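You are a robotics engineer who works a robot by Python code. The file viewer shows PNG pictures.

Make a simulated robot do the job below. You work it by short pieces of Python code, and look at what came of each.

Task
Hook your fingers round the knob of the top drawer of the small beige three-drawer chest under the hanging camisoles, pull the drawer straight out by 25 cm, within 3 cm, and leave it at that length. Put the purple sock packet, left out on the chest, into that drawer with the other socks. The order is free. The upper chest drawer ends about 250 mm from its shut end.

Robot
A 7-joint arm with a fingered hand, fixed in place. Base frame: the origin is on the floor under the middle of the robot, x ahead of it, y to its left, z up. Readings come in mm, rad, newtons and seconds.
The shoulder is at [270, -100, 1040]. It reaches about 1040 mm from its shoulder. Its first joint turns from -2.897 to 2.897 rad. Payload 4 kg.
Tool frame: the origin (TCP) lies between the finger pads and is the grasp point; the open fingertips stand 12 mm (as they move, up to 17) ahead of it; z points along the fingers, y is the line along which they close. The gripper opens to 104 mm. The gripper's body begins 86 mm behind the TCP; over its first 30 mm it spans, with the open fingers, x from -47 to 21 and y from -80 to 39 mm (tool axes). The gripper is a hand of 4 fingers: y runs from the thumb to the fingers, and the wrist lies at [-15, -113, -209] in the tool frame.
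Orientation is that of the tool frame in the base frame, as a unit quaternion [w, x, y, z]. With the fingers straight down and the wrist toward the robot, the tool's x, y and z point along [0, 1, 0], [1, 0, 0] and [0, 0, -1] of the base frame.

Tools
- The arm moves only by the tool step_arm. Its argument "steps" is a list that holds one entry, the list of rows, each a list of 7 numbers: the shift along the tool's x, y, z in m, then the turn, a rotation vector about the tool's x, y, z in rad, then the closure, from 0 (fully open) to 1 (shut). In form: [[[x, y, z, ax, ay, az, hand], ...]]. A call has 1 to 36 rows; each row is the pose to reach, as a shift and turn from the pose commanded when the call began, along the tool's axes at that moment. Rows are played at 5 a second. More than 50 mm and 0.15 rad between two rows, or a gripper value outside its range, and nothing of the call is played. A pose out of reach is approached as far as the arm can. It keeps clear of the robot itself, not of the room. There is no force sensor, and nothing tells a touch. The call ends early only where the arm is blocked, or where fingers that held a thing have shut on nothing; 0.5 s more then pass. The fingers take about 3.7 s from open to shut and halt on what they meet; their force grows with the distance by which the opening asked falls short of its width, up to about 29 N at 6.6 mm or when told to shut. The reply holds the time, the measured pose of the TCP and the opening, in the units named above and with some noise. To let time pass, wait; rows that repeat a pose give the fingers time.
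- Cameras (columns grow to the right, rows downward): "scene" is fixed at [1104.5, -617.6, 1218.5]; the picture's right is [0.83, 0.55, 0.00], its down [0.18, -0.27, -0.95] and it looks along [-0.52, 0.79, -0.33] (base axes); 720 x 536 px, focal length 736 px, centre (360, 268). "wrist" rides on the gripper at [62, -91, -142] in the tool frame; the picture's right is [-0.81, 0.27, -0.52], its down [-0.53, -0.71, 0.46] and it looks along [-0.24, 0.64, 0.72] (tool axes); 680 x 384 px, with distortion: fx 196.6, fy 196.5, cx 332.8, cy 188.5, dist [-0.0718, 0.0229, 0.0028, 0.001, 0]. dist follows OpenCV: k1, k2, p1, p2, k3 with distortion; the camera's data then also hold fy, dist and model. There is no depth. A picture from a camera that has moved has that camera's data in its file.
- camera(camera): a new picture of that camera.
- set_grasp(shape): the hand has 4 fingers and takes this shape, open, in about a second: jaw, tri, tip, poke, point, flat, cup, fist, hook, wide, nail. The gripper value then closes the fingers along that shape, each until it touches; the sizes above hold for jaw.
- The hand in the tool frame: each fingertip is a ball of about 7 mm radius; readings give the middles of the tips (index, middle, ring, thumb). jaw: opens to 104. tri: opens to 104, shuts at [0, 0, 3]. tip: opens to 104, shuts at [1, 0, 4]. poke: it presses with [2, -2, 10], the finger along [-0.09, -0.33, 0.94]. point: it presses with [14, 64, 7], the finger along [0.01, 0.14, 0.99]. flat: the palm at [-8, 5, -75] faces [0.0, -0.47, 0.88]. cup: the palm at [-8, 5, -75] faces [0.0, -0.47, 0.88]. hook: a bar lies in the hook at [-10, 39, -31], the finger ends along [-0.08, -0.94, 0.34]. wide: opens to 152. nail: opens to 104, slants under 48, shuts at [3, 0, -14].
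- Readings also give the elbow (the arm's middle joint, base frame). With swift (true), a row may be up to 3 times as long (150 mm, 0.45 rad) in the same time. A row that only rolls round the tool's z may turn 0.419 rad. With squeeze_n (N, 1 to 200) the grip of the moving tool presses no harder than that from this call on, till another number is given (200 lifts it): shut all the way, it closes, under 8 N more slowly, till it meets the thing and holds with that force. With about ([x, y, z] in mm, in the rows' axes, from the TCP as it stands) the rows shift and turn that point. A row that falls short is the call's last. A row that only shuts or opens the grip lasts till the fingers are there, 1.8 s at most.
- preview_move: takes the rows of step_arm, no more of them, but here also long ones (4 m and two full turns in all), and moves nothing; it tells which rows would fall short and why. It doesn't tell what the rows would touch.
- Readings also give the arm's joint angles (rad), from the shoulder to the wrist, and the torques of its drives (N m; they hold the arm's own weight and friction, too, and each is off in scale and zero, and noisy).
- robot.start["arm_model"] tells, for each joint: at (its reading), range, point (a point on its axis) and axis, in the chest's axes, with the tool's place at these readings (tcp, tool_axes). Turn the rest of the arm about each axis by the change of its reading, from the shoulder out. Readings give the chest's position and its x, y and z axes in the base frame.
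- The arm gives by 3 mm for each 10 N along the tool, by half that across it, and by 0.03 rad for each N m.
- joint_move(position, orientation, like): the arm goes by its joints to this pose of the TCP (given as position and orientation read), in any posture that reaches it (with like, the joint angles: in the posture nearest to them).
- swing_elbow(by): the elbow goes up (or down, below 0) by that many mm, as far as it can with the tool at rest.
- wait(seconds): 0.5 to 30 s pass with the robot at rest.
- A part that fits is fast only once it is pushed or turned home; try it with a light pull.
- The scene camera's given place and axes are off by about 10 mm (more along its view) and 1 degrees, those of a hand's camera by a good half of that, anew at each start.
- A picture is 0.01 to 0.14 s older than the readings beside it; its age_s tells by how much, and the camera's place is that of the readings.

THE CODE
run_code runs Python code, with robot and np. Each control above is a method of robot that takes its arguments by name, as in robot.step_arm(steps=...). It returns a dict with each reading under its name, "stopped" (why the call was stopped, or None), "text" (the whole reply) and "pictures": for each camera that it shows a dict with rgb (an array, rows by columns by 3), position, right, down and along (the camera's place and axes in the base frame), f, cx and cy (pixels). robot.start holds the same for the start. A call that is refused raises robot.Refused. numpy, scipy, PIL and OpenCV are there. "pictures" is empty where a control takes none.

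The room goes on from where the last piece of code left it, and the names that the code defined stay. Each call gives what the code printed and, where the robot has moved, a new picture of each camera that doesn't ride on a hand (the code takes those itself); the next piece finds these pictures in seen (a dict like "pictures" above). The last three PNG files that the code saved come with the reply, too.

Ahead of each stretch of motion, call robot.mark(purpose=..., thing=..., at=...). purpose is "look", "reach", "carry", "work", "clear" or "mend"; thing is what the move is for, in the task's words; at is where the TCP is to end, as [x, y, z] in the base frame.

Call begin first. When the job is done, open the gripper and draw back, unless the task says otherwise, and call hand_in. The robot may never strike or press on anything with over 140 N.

Request:
begin()

```text
The code runs in /workdir/runs/start0.
time: 0.0
position: [421.2, 328.3, 928.9]
orientation: [-0.001, 0.707, 0.707, -0.001]
grip_width: 103.6
shape: jaw
fingertips: [[6.4, 57.6, 2.4], [-10.4, 58.5, 4.1], [-27.5, 58.7, -0.3], [0.2, -58.5, 1.8]]
joint angles: [0.609, -0.932, 1.693, 2.232, 0.59, 0.574, 0.806]
joint torques: [-0.1, 16.13, -9.51, -5.0, -0.24, -0.57, 0.09]
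elbow: [10.3, 129.8, 1289.4]
chest position: [271.0, 1.4, 1038.9]
chest axes: [[1.0, 0.0, -0.001], [0.0, 1.0, -0.0004], [0.001, 0.0004, 1.0]]
at 0 s; pictures: scene
```

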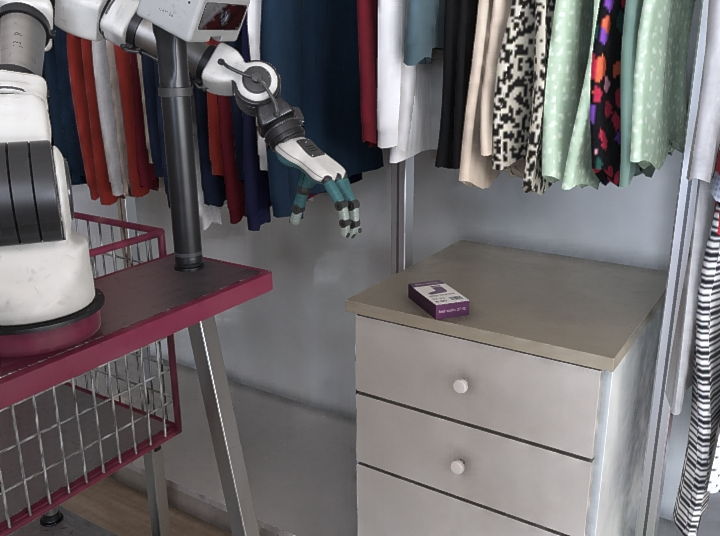

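```python
from PIL import Image
import cv2, json
s=robot.start
print({k:v for k,v in s.items() if k not in('pictures','text')})
p=s['pictures']['scene']
print({k:v for k,v in p.items() if k!='rgb'})
w=robot.camera(camera='wrist')
pw=w['pictures']['wrist']
print({k:v for k,v in pw.items() if k!='rgb'})
Image.fromarray(pw['rgb']).resize((1360,768),Image.LANCZOS).save('w0.png')
Image.fromarray(p['rgb']).resize((1440,1072),Image.LANCZOS).save('s0.png')
Image.fromarray(p['rgb']).crop((380,250,520,420)).resize((980,1190),Image.LANCZOS).save('s0c.png')
```

```text
{'stopped': None, 'time': 0.0, 'position': [421.2, 328.3, 928.9], 'orientation': [-0.001, 0.707, 0.707, -0.001], 'grip_width': 103.6, 'shape': 'jaw', 'fingertips': [[6.4, 57.6, 2.4], [-10.4, 58.5, 4.1], [-27.5, 58.7, -0.3], [0.2, -58.5, 1.8]], 'joint angles': [0.609, -0.932, 1.693, 2.232, 0.59, 0.574, 0.806], 'joint torques': [-0.1, 16.13, -9.51, -5.0, -0.24, -0.57, 0.09], 'elbow': [10.3, 129.8, 1289.4], 'chest position': [271.0, 1.4, 1038.9], 'chest axes': [[1.0, 0.0, -0.001], [0.0, 1.0, -0.0004], [0.001, 0.0004, 1.0]], 'arm_model': {'at': [0.60982, -0.93183, 1.69314, 2.23263, 0.58992, 0.57491, 0.80617], 'range': [[-2.86234, 2.86234], [-1.46608, 2.05949], [-2.56563, 2.56563], [0.03491, 2.56563], [-2.86234, 2.86234], [-2.00713, 2.00713], [-3.00197, 3.00197]], 'point': [[-0.9, -100.3, -143.1], [-1.1, -100.4, 0.9], [-84.9, -41.9, 76.7], [-260.0, 128.7, 249.7], [-171.2, 211.5, 212.8], [34.9, 311.8, 99.6], [77.1, 311.8, 43.8]], 'axis': [[0.001, 0.0004, -1.0], [0.5727, 0.8197, 0.0009], [-0.6586, 0.4595, 0.5958], [-0.5542, 0.2393, -0.7972], [0.8063, 0.3922, -0.4428], [-0.5756, 0.693, -0.4342], [0.6024, 0.0002, -0.7982]], 'slides': [False, False, False, False, False, False, False], 'tcp': [148.6, 326.9, -109.5], 'tool_axes':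 [[0.0006, 1.0, 0.0008], [1.0, -0.0006, 0.0008], [0.0008, 0.0008, -1.0]]}}
{'position': array([1104.5, -617.6, 1218.5]), 'right': array([0.8345, 0.5511, 0.    ]), 'down': array([ 0.1799, -0.2724, -0.9452]), 'along': array([-0.5209,  0.7887, -0.3264]), 'f': 736.3, 'cx': 360.0, 'cy': 268.0, 'age_s': 0.089}
{'position': array([ 329.5,  389.6, 1071.4]), 'right': array([ 0.2767, -0.8106,  0.5161]), 'down': array([-0.714 , -0.5329, -0.4541]), 'along': array([ 0.6432, -0.2428, -0.7262]), 'f': 196.6, 'cx': 332.8, 'cy': 188.5, 'fy': 196.5, 'dist': array([-0.0718,  0.0229,  0.0028,  0.001 ,  0.    ]), 'model': 'radial', 'age_s': 0.051}
at 0 s; pictures: w0.png, s0.png, s0c.png
```

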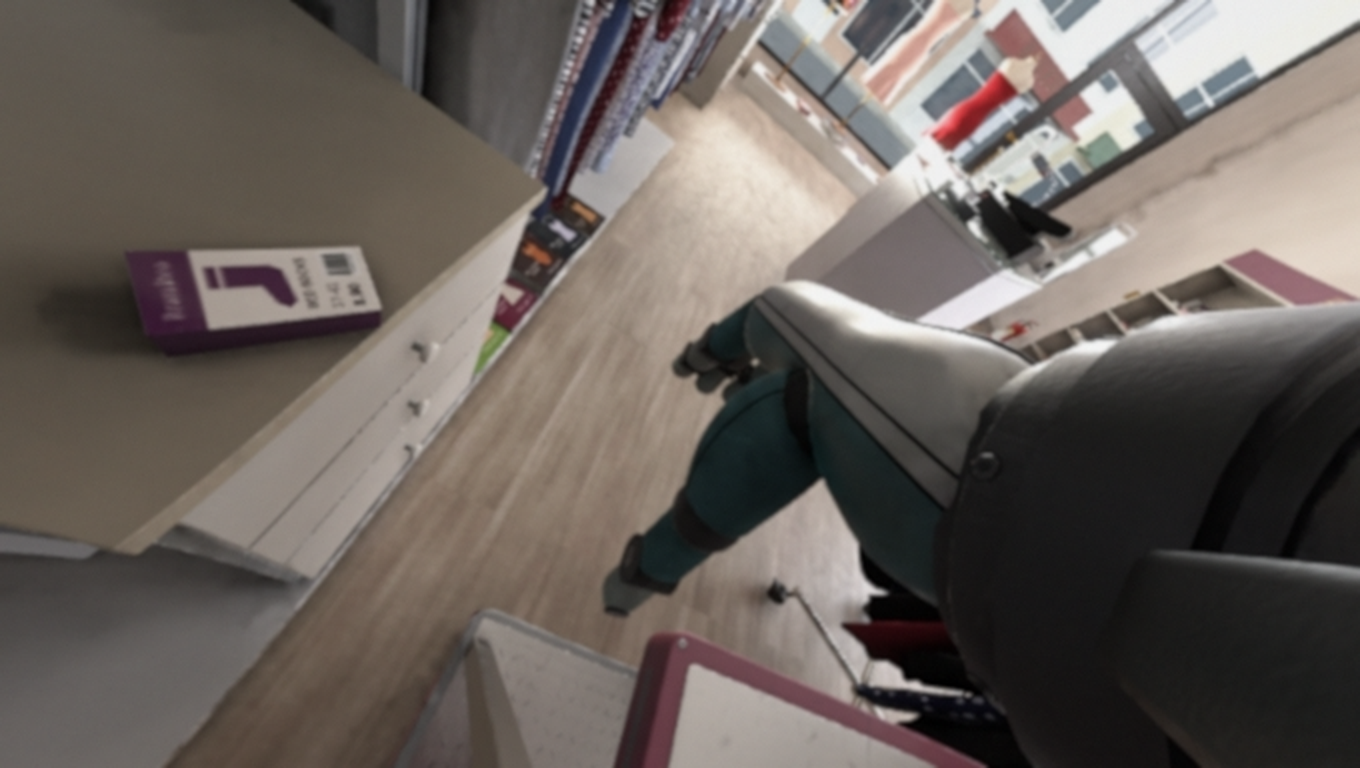

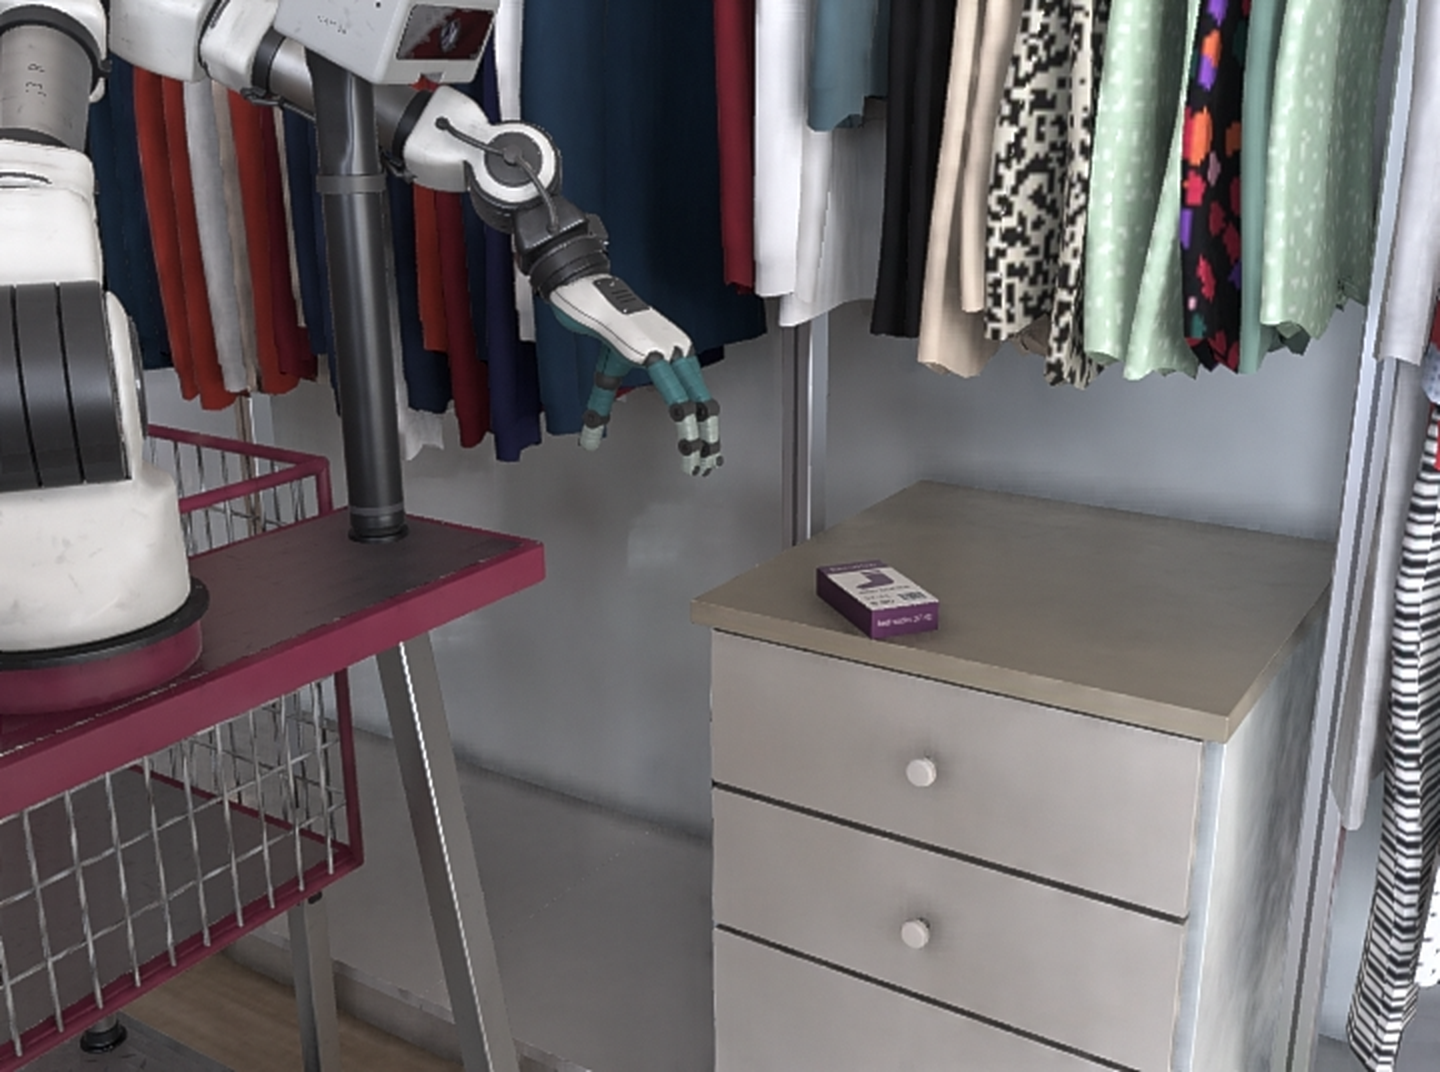

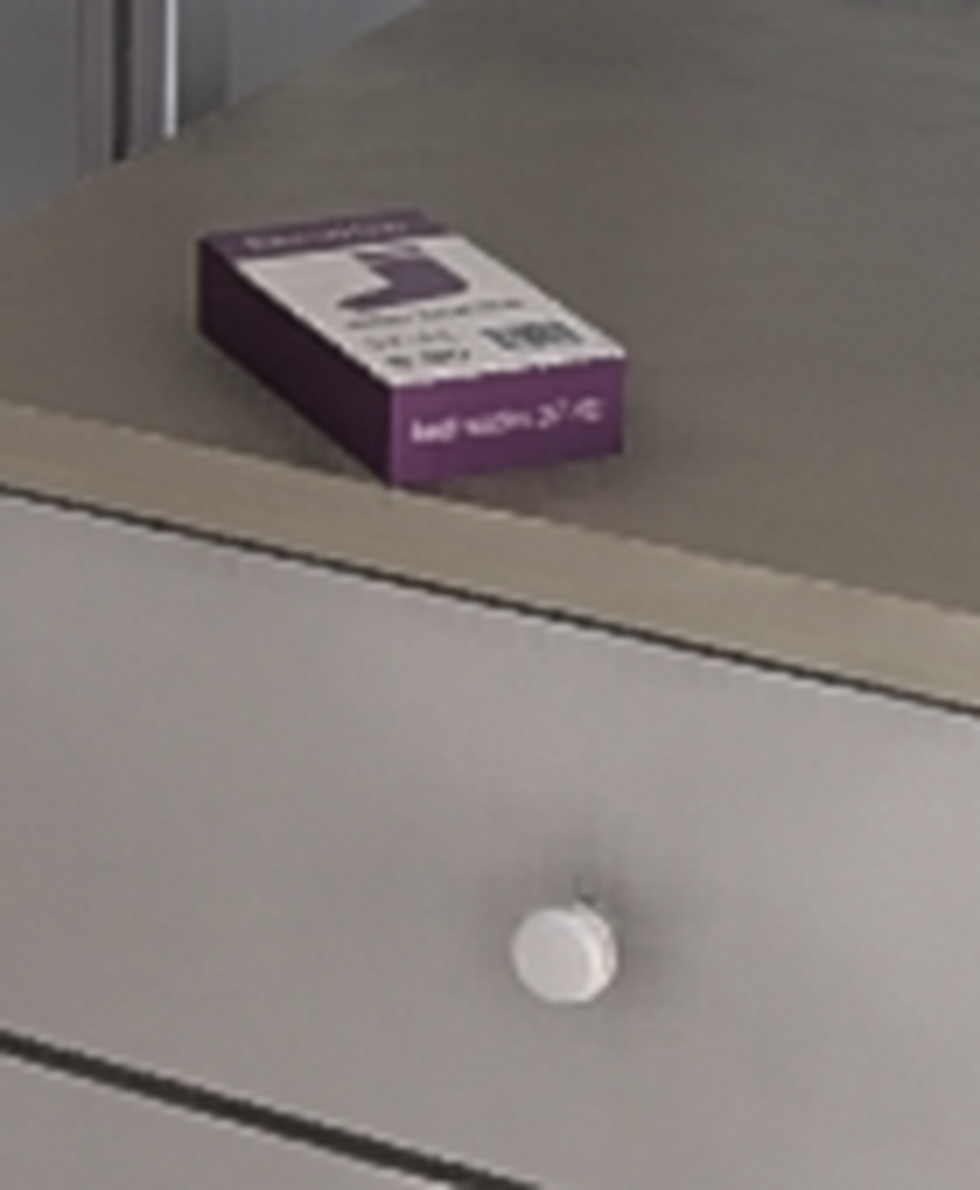

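```python
from PIL import ImageDraw
def crop(pic,box,sc,name,grid=10,gamma=1.0):
    a=pic['rgb'] if isinstance(pic,dict) else pic
    if gamma!=1: a=(255*(a/255.)**gamma).astype(np.uint8)
    im=Image.fromarray(a).crop(box).resize(((box[2]-box[0])*sc,(box[3]-box[1])*sc),Image.BICUBIC)
    d=ImageDraw.Draw(im)
    if grid:
        for x in range((box[0]//grid+1)*grid,box[2],grid):
            X=(x-box[0]+.5)*sc; d.line([X,0,X,8],fill=(255,255,0)); d.text((X+2,8),str(x),fill=(255,255,0))
            for y in range((box[1]//grid+1)*grid,box[3],grid):
                Y=(y-box[1]+.5)*sc; d.point([(X,Y),(X+1,Y),(X,Y+1),(X-1,Y),(X,Y-1)],fill=(255,255,0))
        for y in range((box[1]//grid+1)*grid,box[3],grid):
            Y=(y-box[1]+.5)*sc; d.line([0,Y,8,Y],fill=(255,255,0)); d.text((10,Y-4),str(y),fill=(255,255,0))
    im.save(name); return im
def avg(cam,n=6):
    ps=[robot.camera(camera=cam)['pictures'][cam] for i in range(n)]
    q=dict(ps[-1]); q['rgb']=np.mean([x['rgb'].astype(float) for x in ps],0).round().astype(np.uint8)
    for k in('position','right','down','along'): q[k]=np.mean([x[k] for x in ps],0)
    return q
S0=avg('scene'); W0=avg('wrist')
crop(W0,(40,70,290,300),5,'a.png')
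crop(W0,(180,150,250,240),12,'b.png')
crop(S0,(335,225,685,485),4,'c.png',20)
```

```text
at 0 s; pictures: a.png, b.png, c.png
```

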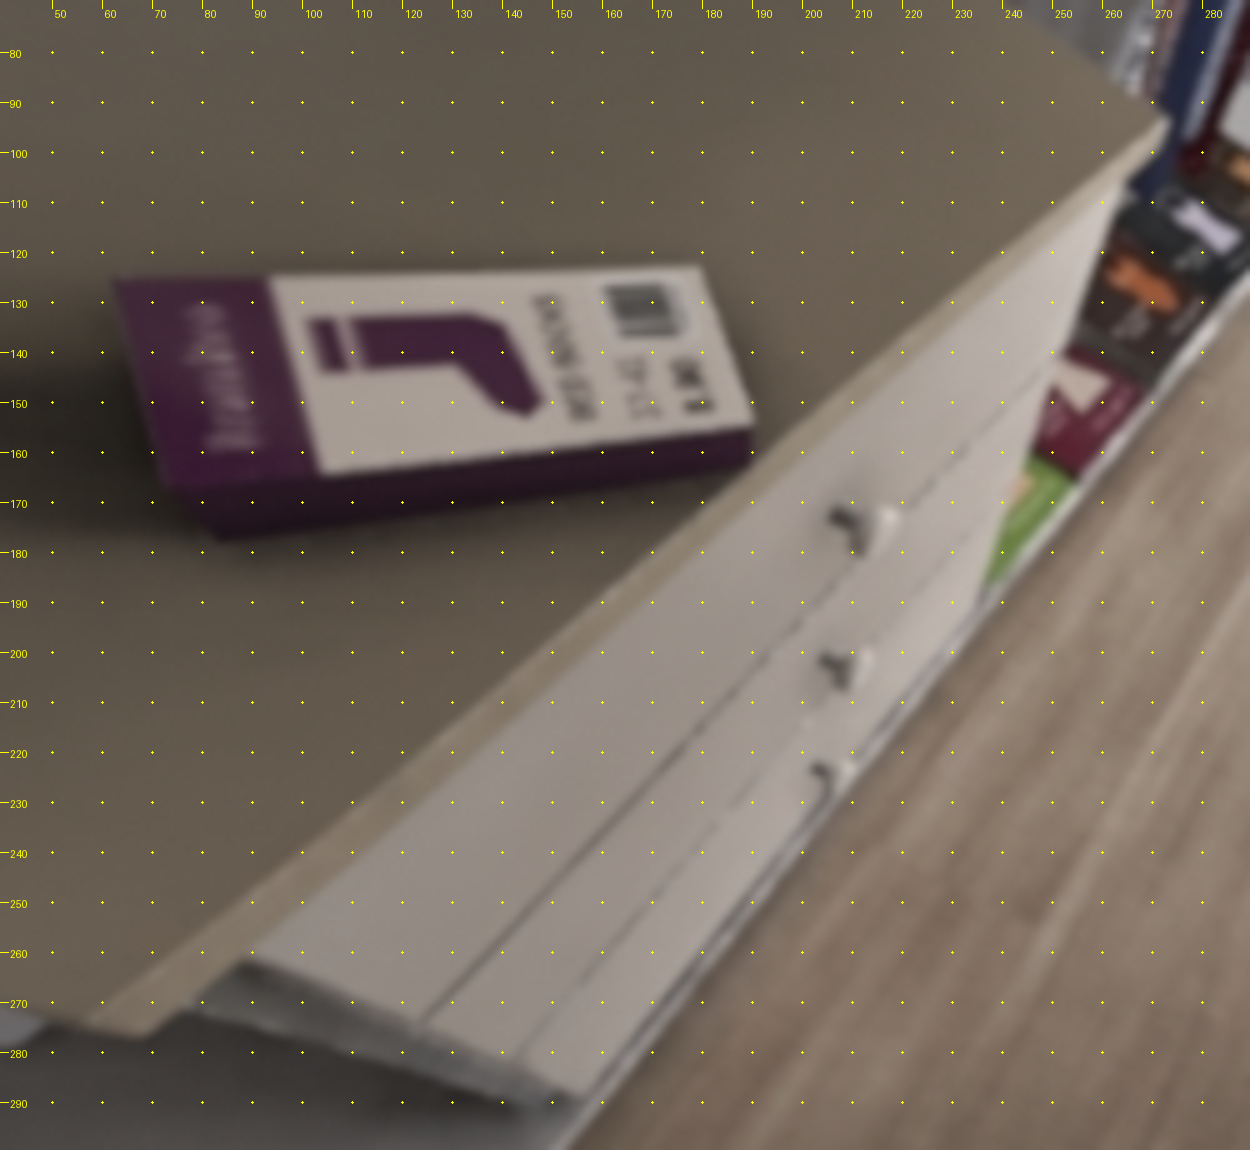

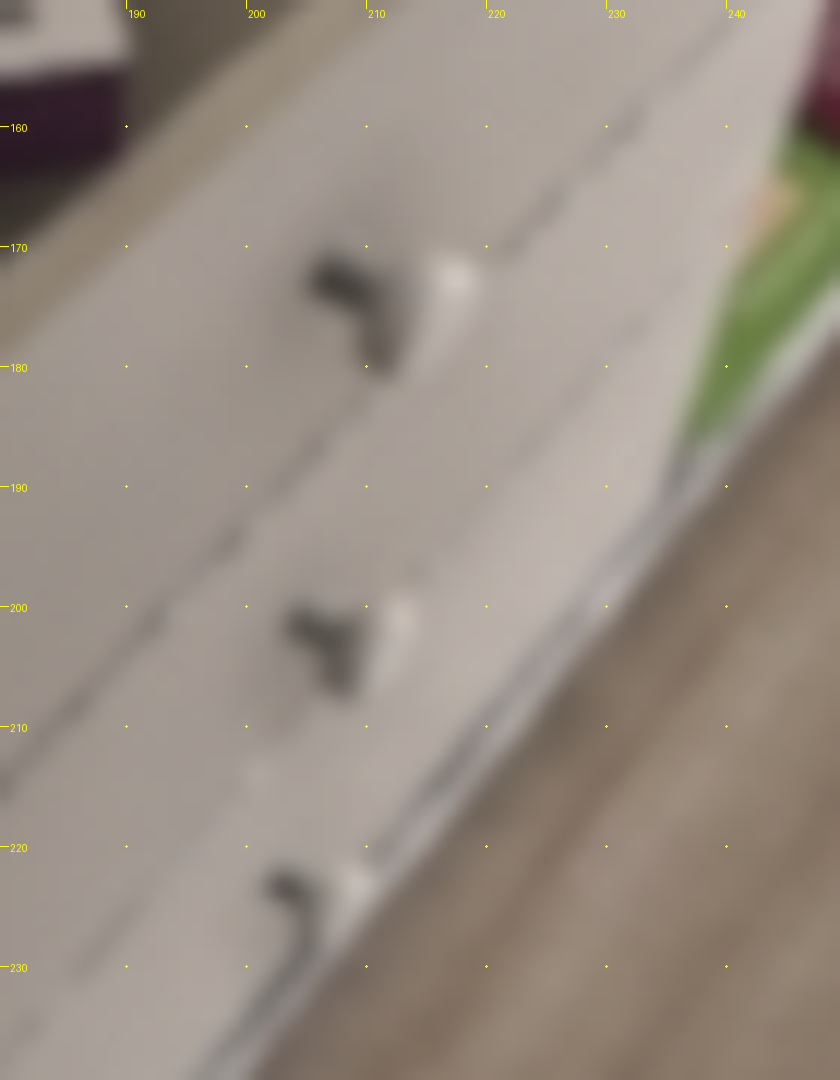

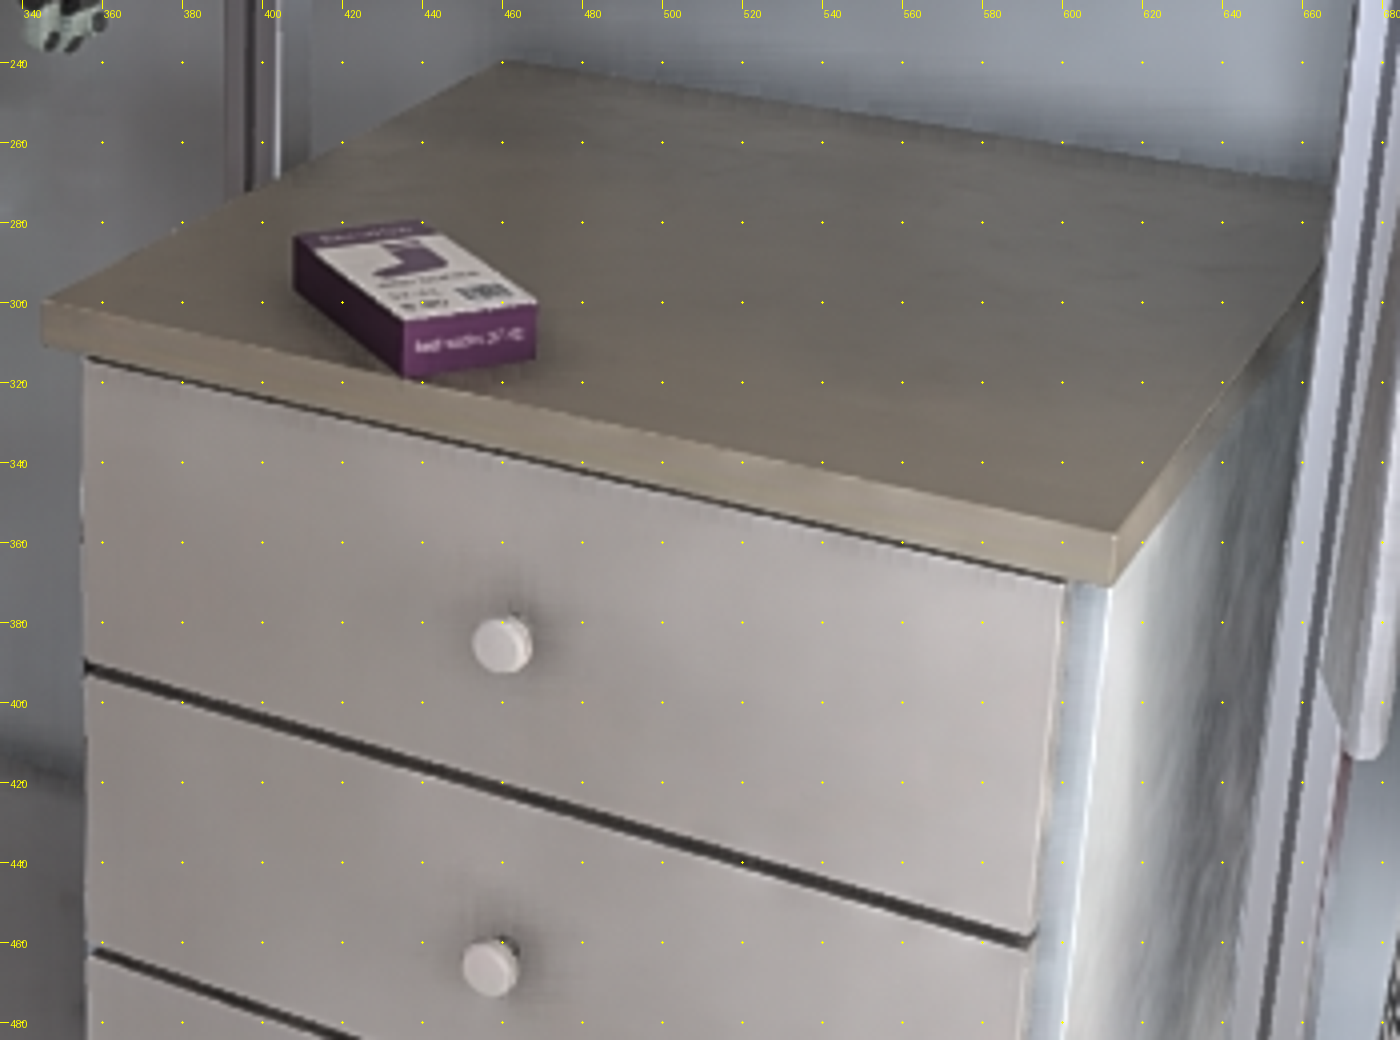

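```python
from scipy.spatial.transform import Rotation as Rot, Slerp
from scipy.optimize import least_squares
np.set_printoptions(precision=3,suppress=True,linewidth=160)
def K(p): return np.array([[p['f'],0,p['cx']],[0,p.get('fy',p['f']),p['cy']],[0,0,1.]])
def RC(p): return np.array([p['right'],p['down'],p['along']]).T
def ray(p,uv):
    d=np.array(p.get('dist',np.zeros(5)),float)
    n=cv2.undistortPointsIter(np.array([[uv]],float),K(p),d,None,None,(3,100,1e-9))[0,0]
    v=RC(p)@np.array([n[0],n[1],1]); return np.array(p['position'],float),v/np.linalg.norm(v)
def proj(p,X):
    X=np.atleast_2d(X).astype(float)
    c=(X-p['position'])@RC(p)
    return cv2.projectPoints(c,np.zeros(3),np.zeros(3),K(p),np.array(p.get('dist',np.zeros(5)),float))[0][:,0]
def tri(*obs):
    A=np.zeros((3,3));b=np.zeros(3);rs=[ray(p,uv) for p,uv in obs]
    for o,v in rs:
        M=np.eye(3)-np.outer(v,v);A+=M;b+=M@o
    X=np.linalg.solve(A,b)
    return X,[round(float(np.linalg.norm(np.cross(X-o,v))),1) for o,v in rs]
def onplane(p,uv,n,d):
    o,v=ray(p,uv);n=np.array(n,float);return o+v*(d-n@o)/(n@v)
pts={'FL':((345,299.5),(56,274)),'FR':((613,358),(273,93)),'FLb':((345,310.5),(68,277)),
'knob1':((459.3,386),(215.8,176.5)),'knob2':((456.5,467),(211.5,204)),
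'pk_nl':((435.5,304.5),(190.5,154.5)),'pk_nr':((468.7,300.3),(179.3,123)),'pk_fl':((408,283),(72,167)),'pk_fr':((439,279.5),(61.5,125)),'pk_nlb':((435.5,318.7),(190,163)),'pk_flb':((408,296.5),(83,178)),
'd1bl':((356,391),(124,274))}
for k,(a,b) in pts.items(): print(k,*tri((S0,a),(W0,b)))
def Rq(q): return Rot.from_quat([q[1],q[2],q[3],q[0]]).as_matrix()
R0=Rq(s['orientation']);P0=np.array(s['position'])
tips=P0+np.array(s['fingertips'])@R0.T
print(tips,proj(S0,tips),proj(W0,tips))
crop(S0,(270,150,380,250),9,'a.png')
crop(W0,(280,140,400,320),6,'b.png',gamma=.7)
```

```text
FL [302.558 556.113 661.035] [9.0, 9.0]
FR [848.915 543.734 685.099] [9.9, 9.9]
FLb [302.271 554.878 636.416] [8.2, 8.2]
knob1 [583.376 527.228 559.192] [10.0, 10.0]
knob2 [583.922 529.385 377.809] [8.3, 8.3]
pk_nl [518.803 544.281 706.478] [11.3, 11.3]
pk_nr [561.379 600.398 708.418] [13.4, 13.4]
pk_fl [410.245 632.4   701.165] [12.9, 12.9]
pk_fr [454.003 686.064 703.98 ] [14.6, 14.6]
pk_nlb [518.996 546.193 676.353] [11.2, 11.2]
pk_flb [410.529 632.736 670.514] [12.3, 12.3]
d1bl [326.081 558.76  453.26 ] [7.5, 7.5]
[[478.793 334.7   926.337]
 [479.688 317.9   924.635]
 [479.901 300.8   929.034]
 [362.695 328.5   927.265]] [[361.671 207.822]
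 [356.283 211.17 ]
 [350.284 210.769]
 [301.439 198.492]] [[342.817 178.015]
 [354.116 186.389]
 [368.322 192.574]
 [311.333 290.646]]
at 0 s; pictures: a.png, b.png
```

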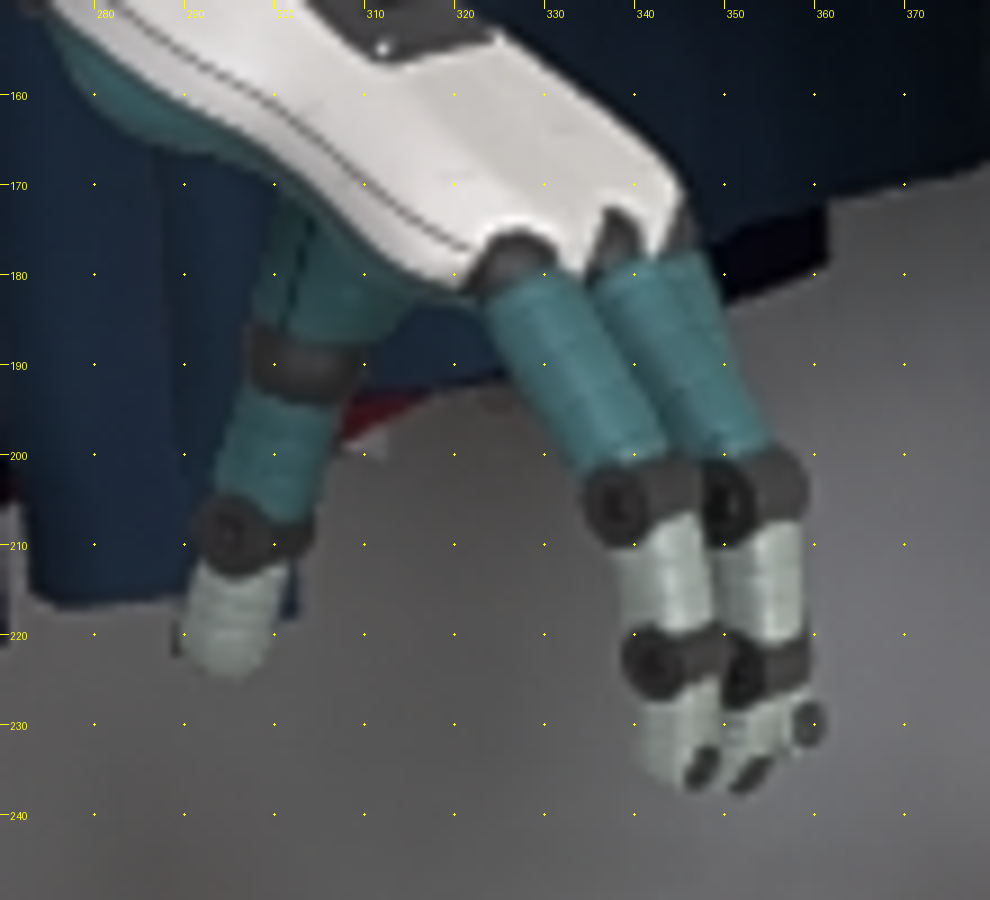

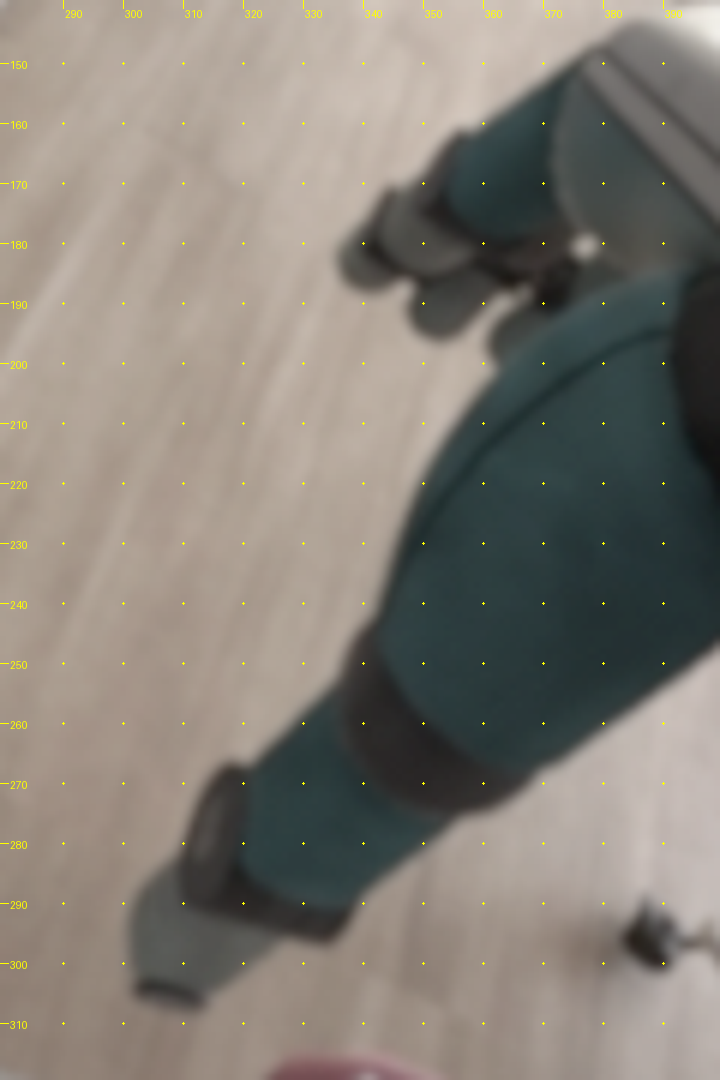

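```python
crop(S0,(335,270,485,400),9,'a.png')
crop(S0,(560,330,680,536),6,'b.png')
crop(W0,(0,0,340,384),3,'c.png',20,gamma=.7)
```

```text
at 0 s; pictures: a.png, b.png, c.png
```

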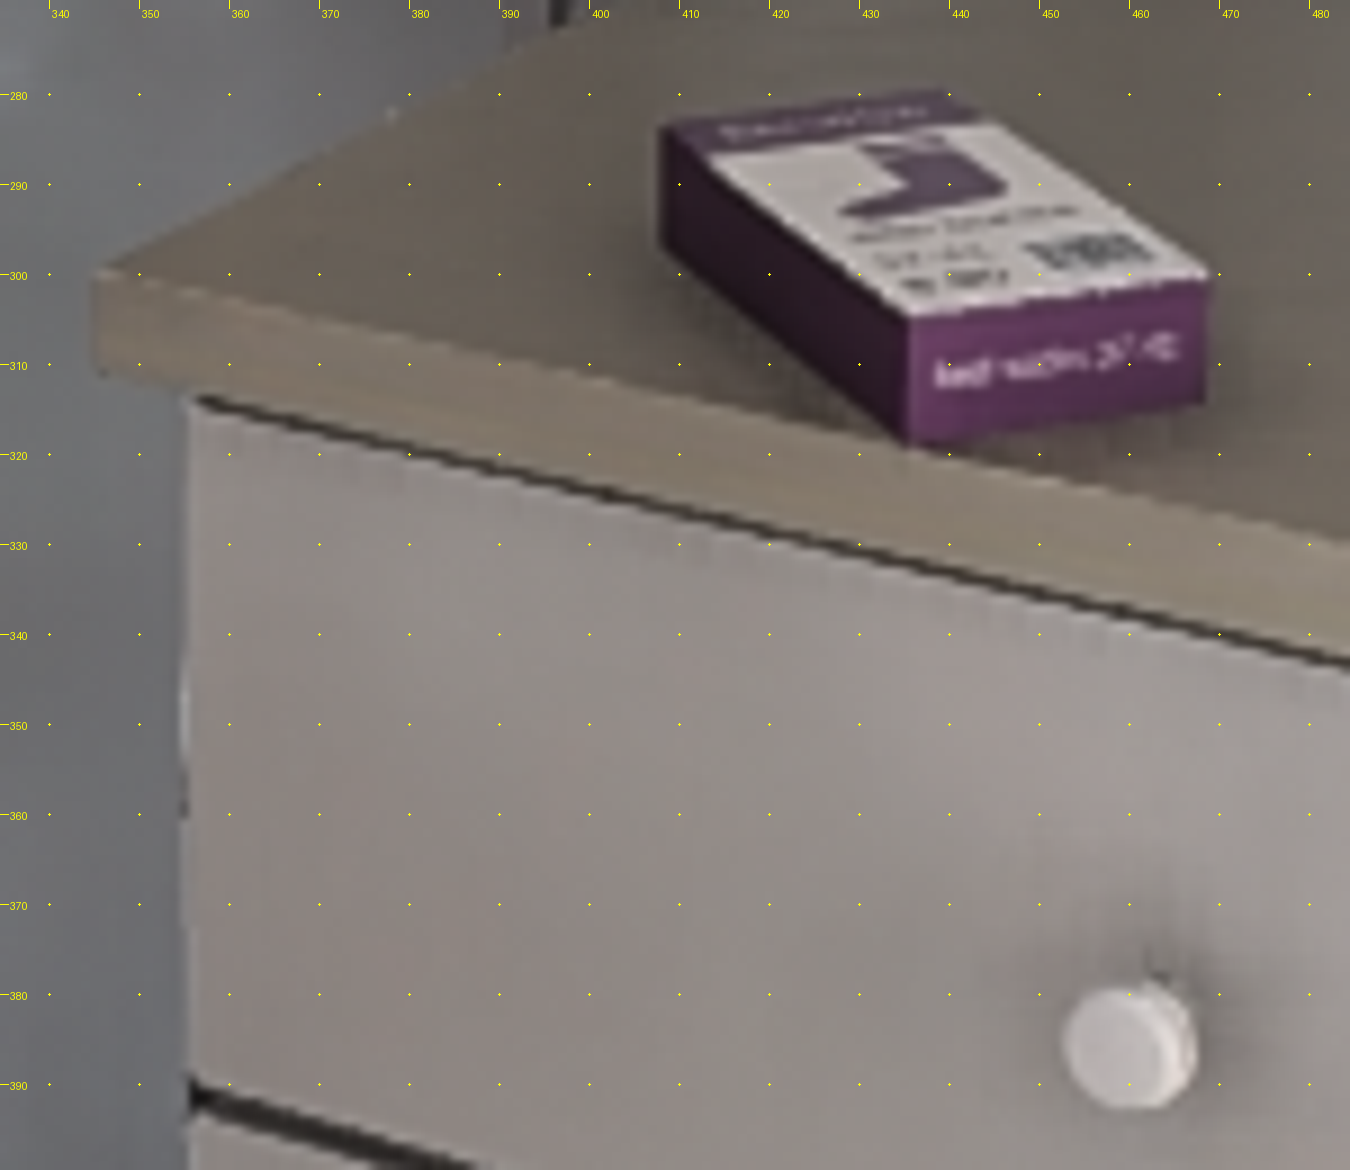

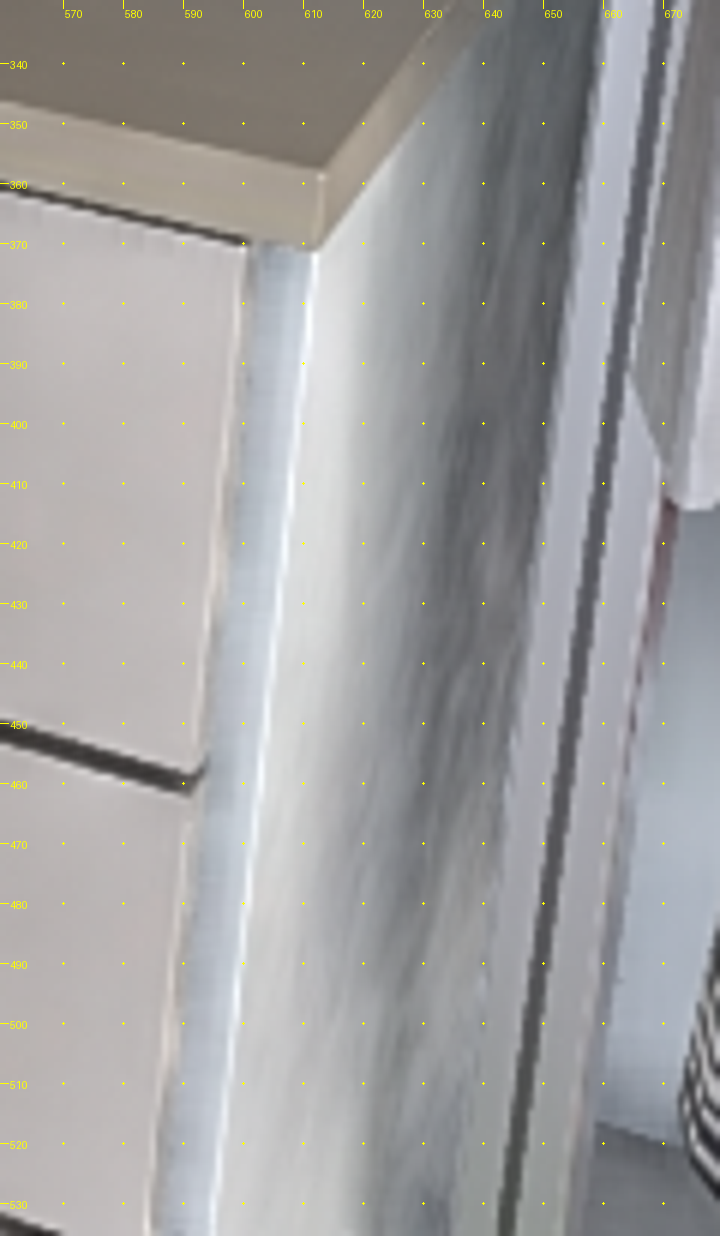

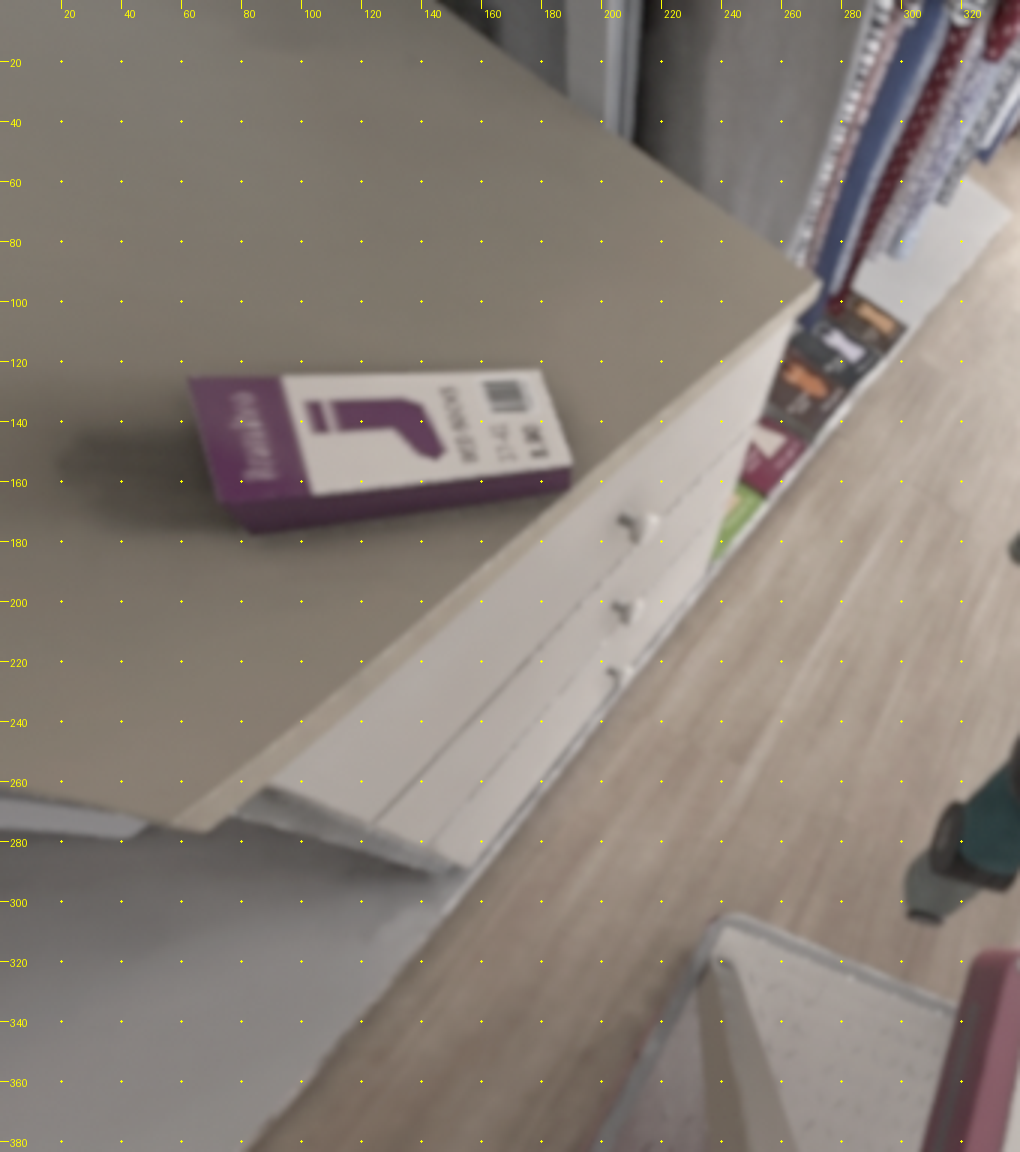

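```python
PR={ # name:(init, sigma)
'sx':(0,10),'sy':(0,10),'sz':(0,20),'sa':(0,.017),'sb':(0,.017),'sc':(0,.017),
'wx':(0,5),'wy':(0,5),'wz':(0,8),'wa':(0,.01),'wb':(0,.01),'wc':(0,.01),
'cx':(575,500),'cy':(550,500),'zt':(660,500),'psi':(0,.3),'W':(545,200),'D':(480,200),'t':(25,10),
'dw':(500,100),'df':(5,15),'g1':(205,50),'pitch':(180,50),'kz':(115,50),'kl':(28,15),
'px':(490,200),'py':(615,200),'pa':(2.45,.5),'pl':(140,30),'pw':(70,20),'ph':(30,10)}
def corr(p,q):
    k='w' if 'dist' in p else 's'
    R=RC(p); u,_,vt=np.linalg.svd(R); R=u@vt
    R2=R@Rot.from_rotvec([q[k+'a'],q[k+'b'],q[k+'c']]).as_matrix()
    o=dict(p);o['position']=p['position']+R@np.array([q[k+'x'],q[k+'y'],q[k+'z']]);o['right'],o['down'],o['along']=R2.T
    return o
def C(q,u,v,w):
    c,s_=np.cos(q['psi']),np.sin(q['psi']);return np.array([q['cx']+c*u-s_*v,q['cy']+s_*u+c*v,q['zt']+w])
def PK(q,a,b,h): # a=+1 far end, b=+1 right
    e=np.array([np.cos(q['pa']),np.sin(q['pa']),0]);n=np.array([e[1],-e[0],0])
    return np.array([q['px'],q['py'],q['zt']+h*q['ph']])+a*e*q['pl']/2+b*n*q['pw']/2
F={'FL':lambda q:C(q,-q['W']/2,0,0),'FR':lambda q:C(q,q['W']/2,0,0),'BL':lambda q:C(q,-q['W']/2,q['D'],0),'BR':lambda q:C(q,q['W']/2,q['D'],0),
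'FLb':lambda q:C(q,-q['W']/2,0,-q['t']),'FRb':lambda q:C(q,q['W']/2,0,-q['t']),
'g1l':lambda q:C(q,-q['dw']/2,q['df'],-q['g1']),'g1r':lambda q:C(q,q['dw']/2,q['df'],-q['g1']),
'g2l':lambda q:C(q,-q['dw']/2,q['df'],-q['g1']-q['pitch']),'g2r':lambda q:C(q,q['dw']/2,q['df'],-q['g1']-q['pitch']),
'k1':lambda q:C(q,0,q['df']-q['kl'],-q['kz']),'k2':lambda q:C(q,0,q['df']-q['kl'],-q['kz']-q['pitch']),
'b1':lambda q:C(q,0,q['df'],-q['kz']),'b2':lambda q:C(q,0,q['df'],-q['kz']-q['pitch']),'b3':lambda q:C(q,0,q['df'],-q['kz']-2*q['pitch']),
'nl':lambda q:PK(q,-1,-1,1),'nr':lambda q:PK(q,-1,1,1),'fl':lambda q:PK(q,1,-1,1),'fr':lambda q:PK(q,1,1,1),
'nlb':lambda q:PK(q,-1,-1,0),'nrb':lambda q:PK(q,-1,1,0),'flb':lambda q:PK(q,1,-1,0),'frb':lambda q:PK(q,1,1,0)}
PICS={'S0':S0,'W0':W0}
OBS=[('S0','FL',(344.7,299.6),.6),('S0','FLb',(345,310.8),.7),('S0','FR',(613.3,358.2),.6),('S0','FRb',(612.2,371.3),.6),('S0','BL',(461,239.3),1),
('S0','g1l',(355.8,391.2),.6),('S0','g1r',(591,460.3),.6),('S0','g2l',(357.3,462),.8),('S0','k1',(458.7,386.6),.5),('S0','k2',(456,467.5),.7),
('S0','nl',(435.4,304.6),.5),('S0','nr',(468.9,300.2),.5),('S0','fl',(407.8,283.3),.5),('S0','fr',(439,279.3),.7),('S0','nlb',(435.2,319),.5),('S0','nrb',(468.3,314.2),.5),('S0','flb',(407.8,296.7),.7),
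('W0','FL',(56,274),1),('W0','FLb',(68,277),1),('W0','FR',(273.3,93),1),('W0','g1l',(123,275),1),('W0','g2l',(142.5,283.5),1.5),('W0','g1r',(249,142),2),
('W0','k1',(216,176.8),.8),('W0','k2',(211.7,204.2),.8),('W0','b1',(206,172.3),.8),('W0','b2',(203.7,200.8),.8),('W0','b3',(202,222.8),.8),
('W0','nl',(190.7,154.5),.7),('W0','nr',(179.5,122.7),.7),('W0','fl',(72,167),1),('W0','fr',(61.3,125),.7),('W0','nlb',(190,163),1),('W0','flb',(83,178),1),
('S0',tips[3],(294.8,220),1),('S0',tips[2],(344.8,232.3),1),('S0',tips[1],(351,233),1.5),
('W0',tips[0],(341,182.7),.8),('W0',tips[1],(352.7,190.8),.8),('W0',tips[3],(309.5,296),1.2)]
LINES=[('S0','FR','BR',(660,293),1.),('S0','BL','BR',(660,270),1.),('S0','g2l','g2r',(562,533.5),.6),('W0','FR','BR',(148,0),1),('W0','FL','BL',(0,263.5),1)]
def fit(verbose=True):
    global Q
    names=list(PR)
    def res(x,show=False):
        q=dict(zip(names,x));cp={k:corr(p,q) for k,p in PICS.items()};r=[(q[n]-PR[n][0])/PR[n][1] for n in names]
        for pn,f,uv,sg in OBS:
            X=F[f](q) if isinstance(f,str) else f
            e=proj(cp[pn],X)[0]-uv; r+=list(e/sg)
            if show and np.abs(e/sg).max()>1.5: print(pn,f,e)
        for pn,a,b,uv,sg in LINES:
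            o,v=ray(cp[pn],uv);n=np.cross(F[a](q)-o,F[b](q)-o);e=n@v/np.linalg.norm(n)*cp[pn]['f'];r.append(e/sg)
            if show and abs(e/sg)>1.5: print(pn,a,b,e)
        return np.array(r)
    x0=[globals().get('Q',{}).get(n,PR[n][0]) for n in names]
    o=least_squares(res,x0,x_scale=[PR[n][1] for n in names],loss='soft_l1',f_scale=2)
    sd=np.sqrt(np.diag(np.linalg.inv(o.jac.T@o.jac)));Q=dict(zip(names,o.x))
    if verbose:
        res(o.x,True);print('cost',o.cost);print(', '.join(f'{n}={v:.3f}±{e:.3f}' for n,v,e in zip(names,o.x,sd)))
fit()
print(F['k1'](Q))
```

```text
W0 b3 [ 0.579 -3.114]
cost 18.15430872061283
sx=-0.785±6.546, sy=-6.609±3.980, sz=14.113±13.686, sa=0.024±0.003, sb=0.008±0.005, sc=0.007±0.003, wx=0.745±1.066, wy=-2.725±1.194, wz=-1.587±1.661, wa=0.010±0.005, wb=0.005±0.005, wc=-0.000±0.005, cx=579.239±2.860, cy=543.591±2.704, zt=712.636±3.024, psi=0.005±0.006, W=527.424±5.685, D=537.233±9.139, t=24.302±1.026, dw=486.391±5.567, df=7.437±1.671, g1=201.780±2.799, pitch=169.588±2.428, kz=115.710±1.891, kl=25.568±1.609, px=487.249±2.222, py=609.032±3.156, pa=2.490±0.008, pl=129.002±1.512, pw=69.126±1.071, ph=28.787±0.776
[579.338 525.46  596.926]
at 0 s; pictures: none, as the robot has not moved
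```

```python
OBS=[o for o in OBS if not(isinstance(o[1],str) and o[1]=='b3')]
fit(); print(F['k1'](Q))
Sc=corr(S0,Q);Wc=corr(W0,Q)
print('table corner',tri((Sc,(271,271.5)),(Wc,(333,317))))
for uv in [(271,271.5),(0,378),(175,254),(189,266),(30,325)]:
    print(uv,[onplane(Sc,uv,[0,0,1],z) for z in (850,870,890)])
for uv in [(480,187),(535,192),(580,188),(615,185),(400,163),(450,167),(255,230)]:
    print('cloth',uv,[onplane(Sc,uv,[0,1,0],y) for y in (550,650,750)])
AM=s['arm_model'];CH=np.array(s['chest position']);CA=np.array(s['chest axes']).T
def FK(qj):
    R=np.eye(3);t=np.zeros(3);P=[]
    for i in range(7):
        p=np.array(AM['point'][i]);a=np.array(AM['axis'][i]);a=a/np.linalg.norm(a)
        P.append(CH+CA@(R@p+t))
        Ri=Rot.from_rotvec(a*(qj[i]-AM['at'][i])).as_matrix()
        t=R@(p-Ri@p)+t;R=R@Ri
    return CH+CA@(R@np.array(AM['tcp'])+t),CA@R@np.array(AM['tool_axes']).T,np.array(P)
print(FK(s['joint angles']))
crop(W0,(180,270,520,384),4,'a.png',20)
crop(S0,(0,0,360,536),2,'b.png',20,gamma=.7)
```

```text
cost 12.513590519871247
sx=-0.879±6.546, sy=-6.576±3.978, sz=15.663±13.836, sa=0.024±0.003, sb=0.008±0.005, sc=0.008±0.003, wx=0.997±1.123, wy=-3.496±1.189, wz=-1.858±1.667, wa=0.007±0.005, wb=0.003±0.005, wc=-0.001±0.005, cx=578.372±2.869, cy=543.760±2.762, zt=712.357±3.057, psi=0.004±0.006, W=527.367±5.774, D=535.952±9.165, t=24.310±1.026, dw=486.692±5.674, df=7.384±1.667, g1=201.814±2.823, pitch=169.002±2.448, kz=115.738±1.932, kl=25.582±1.607, px=486.673±2.224, py=609.235±3.256, pa=2.488±0.008, pl=129.126±1.543, pw=69.059±1.079, ph=28.826±0.779
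[578.445 525.562 596.619]
table corner (array([366.286, 261.747, 856.428]), [2.6, 2.6])
(271, 271.5) [array([350.174, 276.821, 850.   ]), array([390.447, 229.161, 870.   ]), array([430.72 , 181.501, 890.   ])]
(0, 378) [array([ 339.911, -190.702,  850.   ]), array([ 380.74 , -213.063,  870.   ]), array([ 421.568, -235.424,  890.   ])]
(175, 254) [array([141.641, 265.076, 850.   ]), array([193.198, 218.051, 870.   ]), array([244.755, 171.027, 890.   ])]
(189, 266) [array([214.233, 227.312, 850.   ]), array([261.862, 182.331, 870.   ]), array([309.491, 137.35 , 890.   ])]
(30, 325) [array([224.682, -75.279, 850.   ]), array([ 271.746, -103.886,  870.   ]), array([ 318.809, -132.493,  890.   ])]
cloth (480, 187) [array([591.79 , 550.   , 968.228]), array([548.231, 650.   , 946.444]), array([504.673, 750.   , 924.66 ])]
cloth (535, 192) [array([689.328, 550.   , 970.145]), array([654.223, 650.   , 948.528]), array([619.117, 750.   , 926.91 ])]
cloth (580, 188) [array([762.32, 550.  , 984.52]), array([733.54 , 650.   , 964.148]), array([704.76 , 750.   , 943.776])]
cloth (615, 185) [array([815.677, 550.   , 994.853]), array([791.521, 650.   , 975.376]), array([767.364, 750.   , 955.899])]
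cloth (400, 163) [array([433.813, 550.   , 995.705]), array([376.564, 650.   , 976.302]), array([319.316, 750.   , 956.899])]
cloth (450, 167) [array([533.955, 550.   , 997.428]), array([485.385, 650.   , 978.174]), array([436.815, 750.   , 958.921])]
cloth (255, 230) [array([ 80.121, 550.   , 821.607]), array([ -7.778, 650.   , 787.117]), array([-95.677, 750.   , 752.627])]
(array([419.27 , 328.854, 929.355]), array([[-0.001,  1.   ,  0.001],
       [ 1.   ,  0.001,  0.001],
       [ 0.001,  0.001, -1.   ]]), array([[ 269.957,  -98.957,  895.841],
       [ 269.901,  -99.   , 1039.841],
       [ 186.118,  -40.531, 1115.684],
       [  11.03 ,  130.011, 1288.755],
       [  99.704,  212.918, 1251.793],
       [ 305.606,  313.467, 1138.454],
       [ 347.804,  313.564, 1082.652]]))
at 0 s; pictures: a.png, b.png
```

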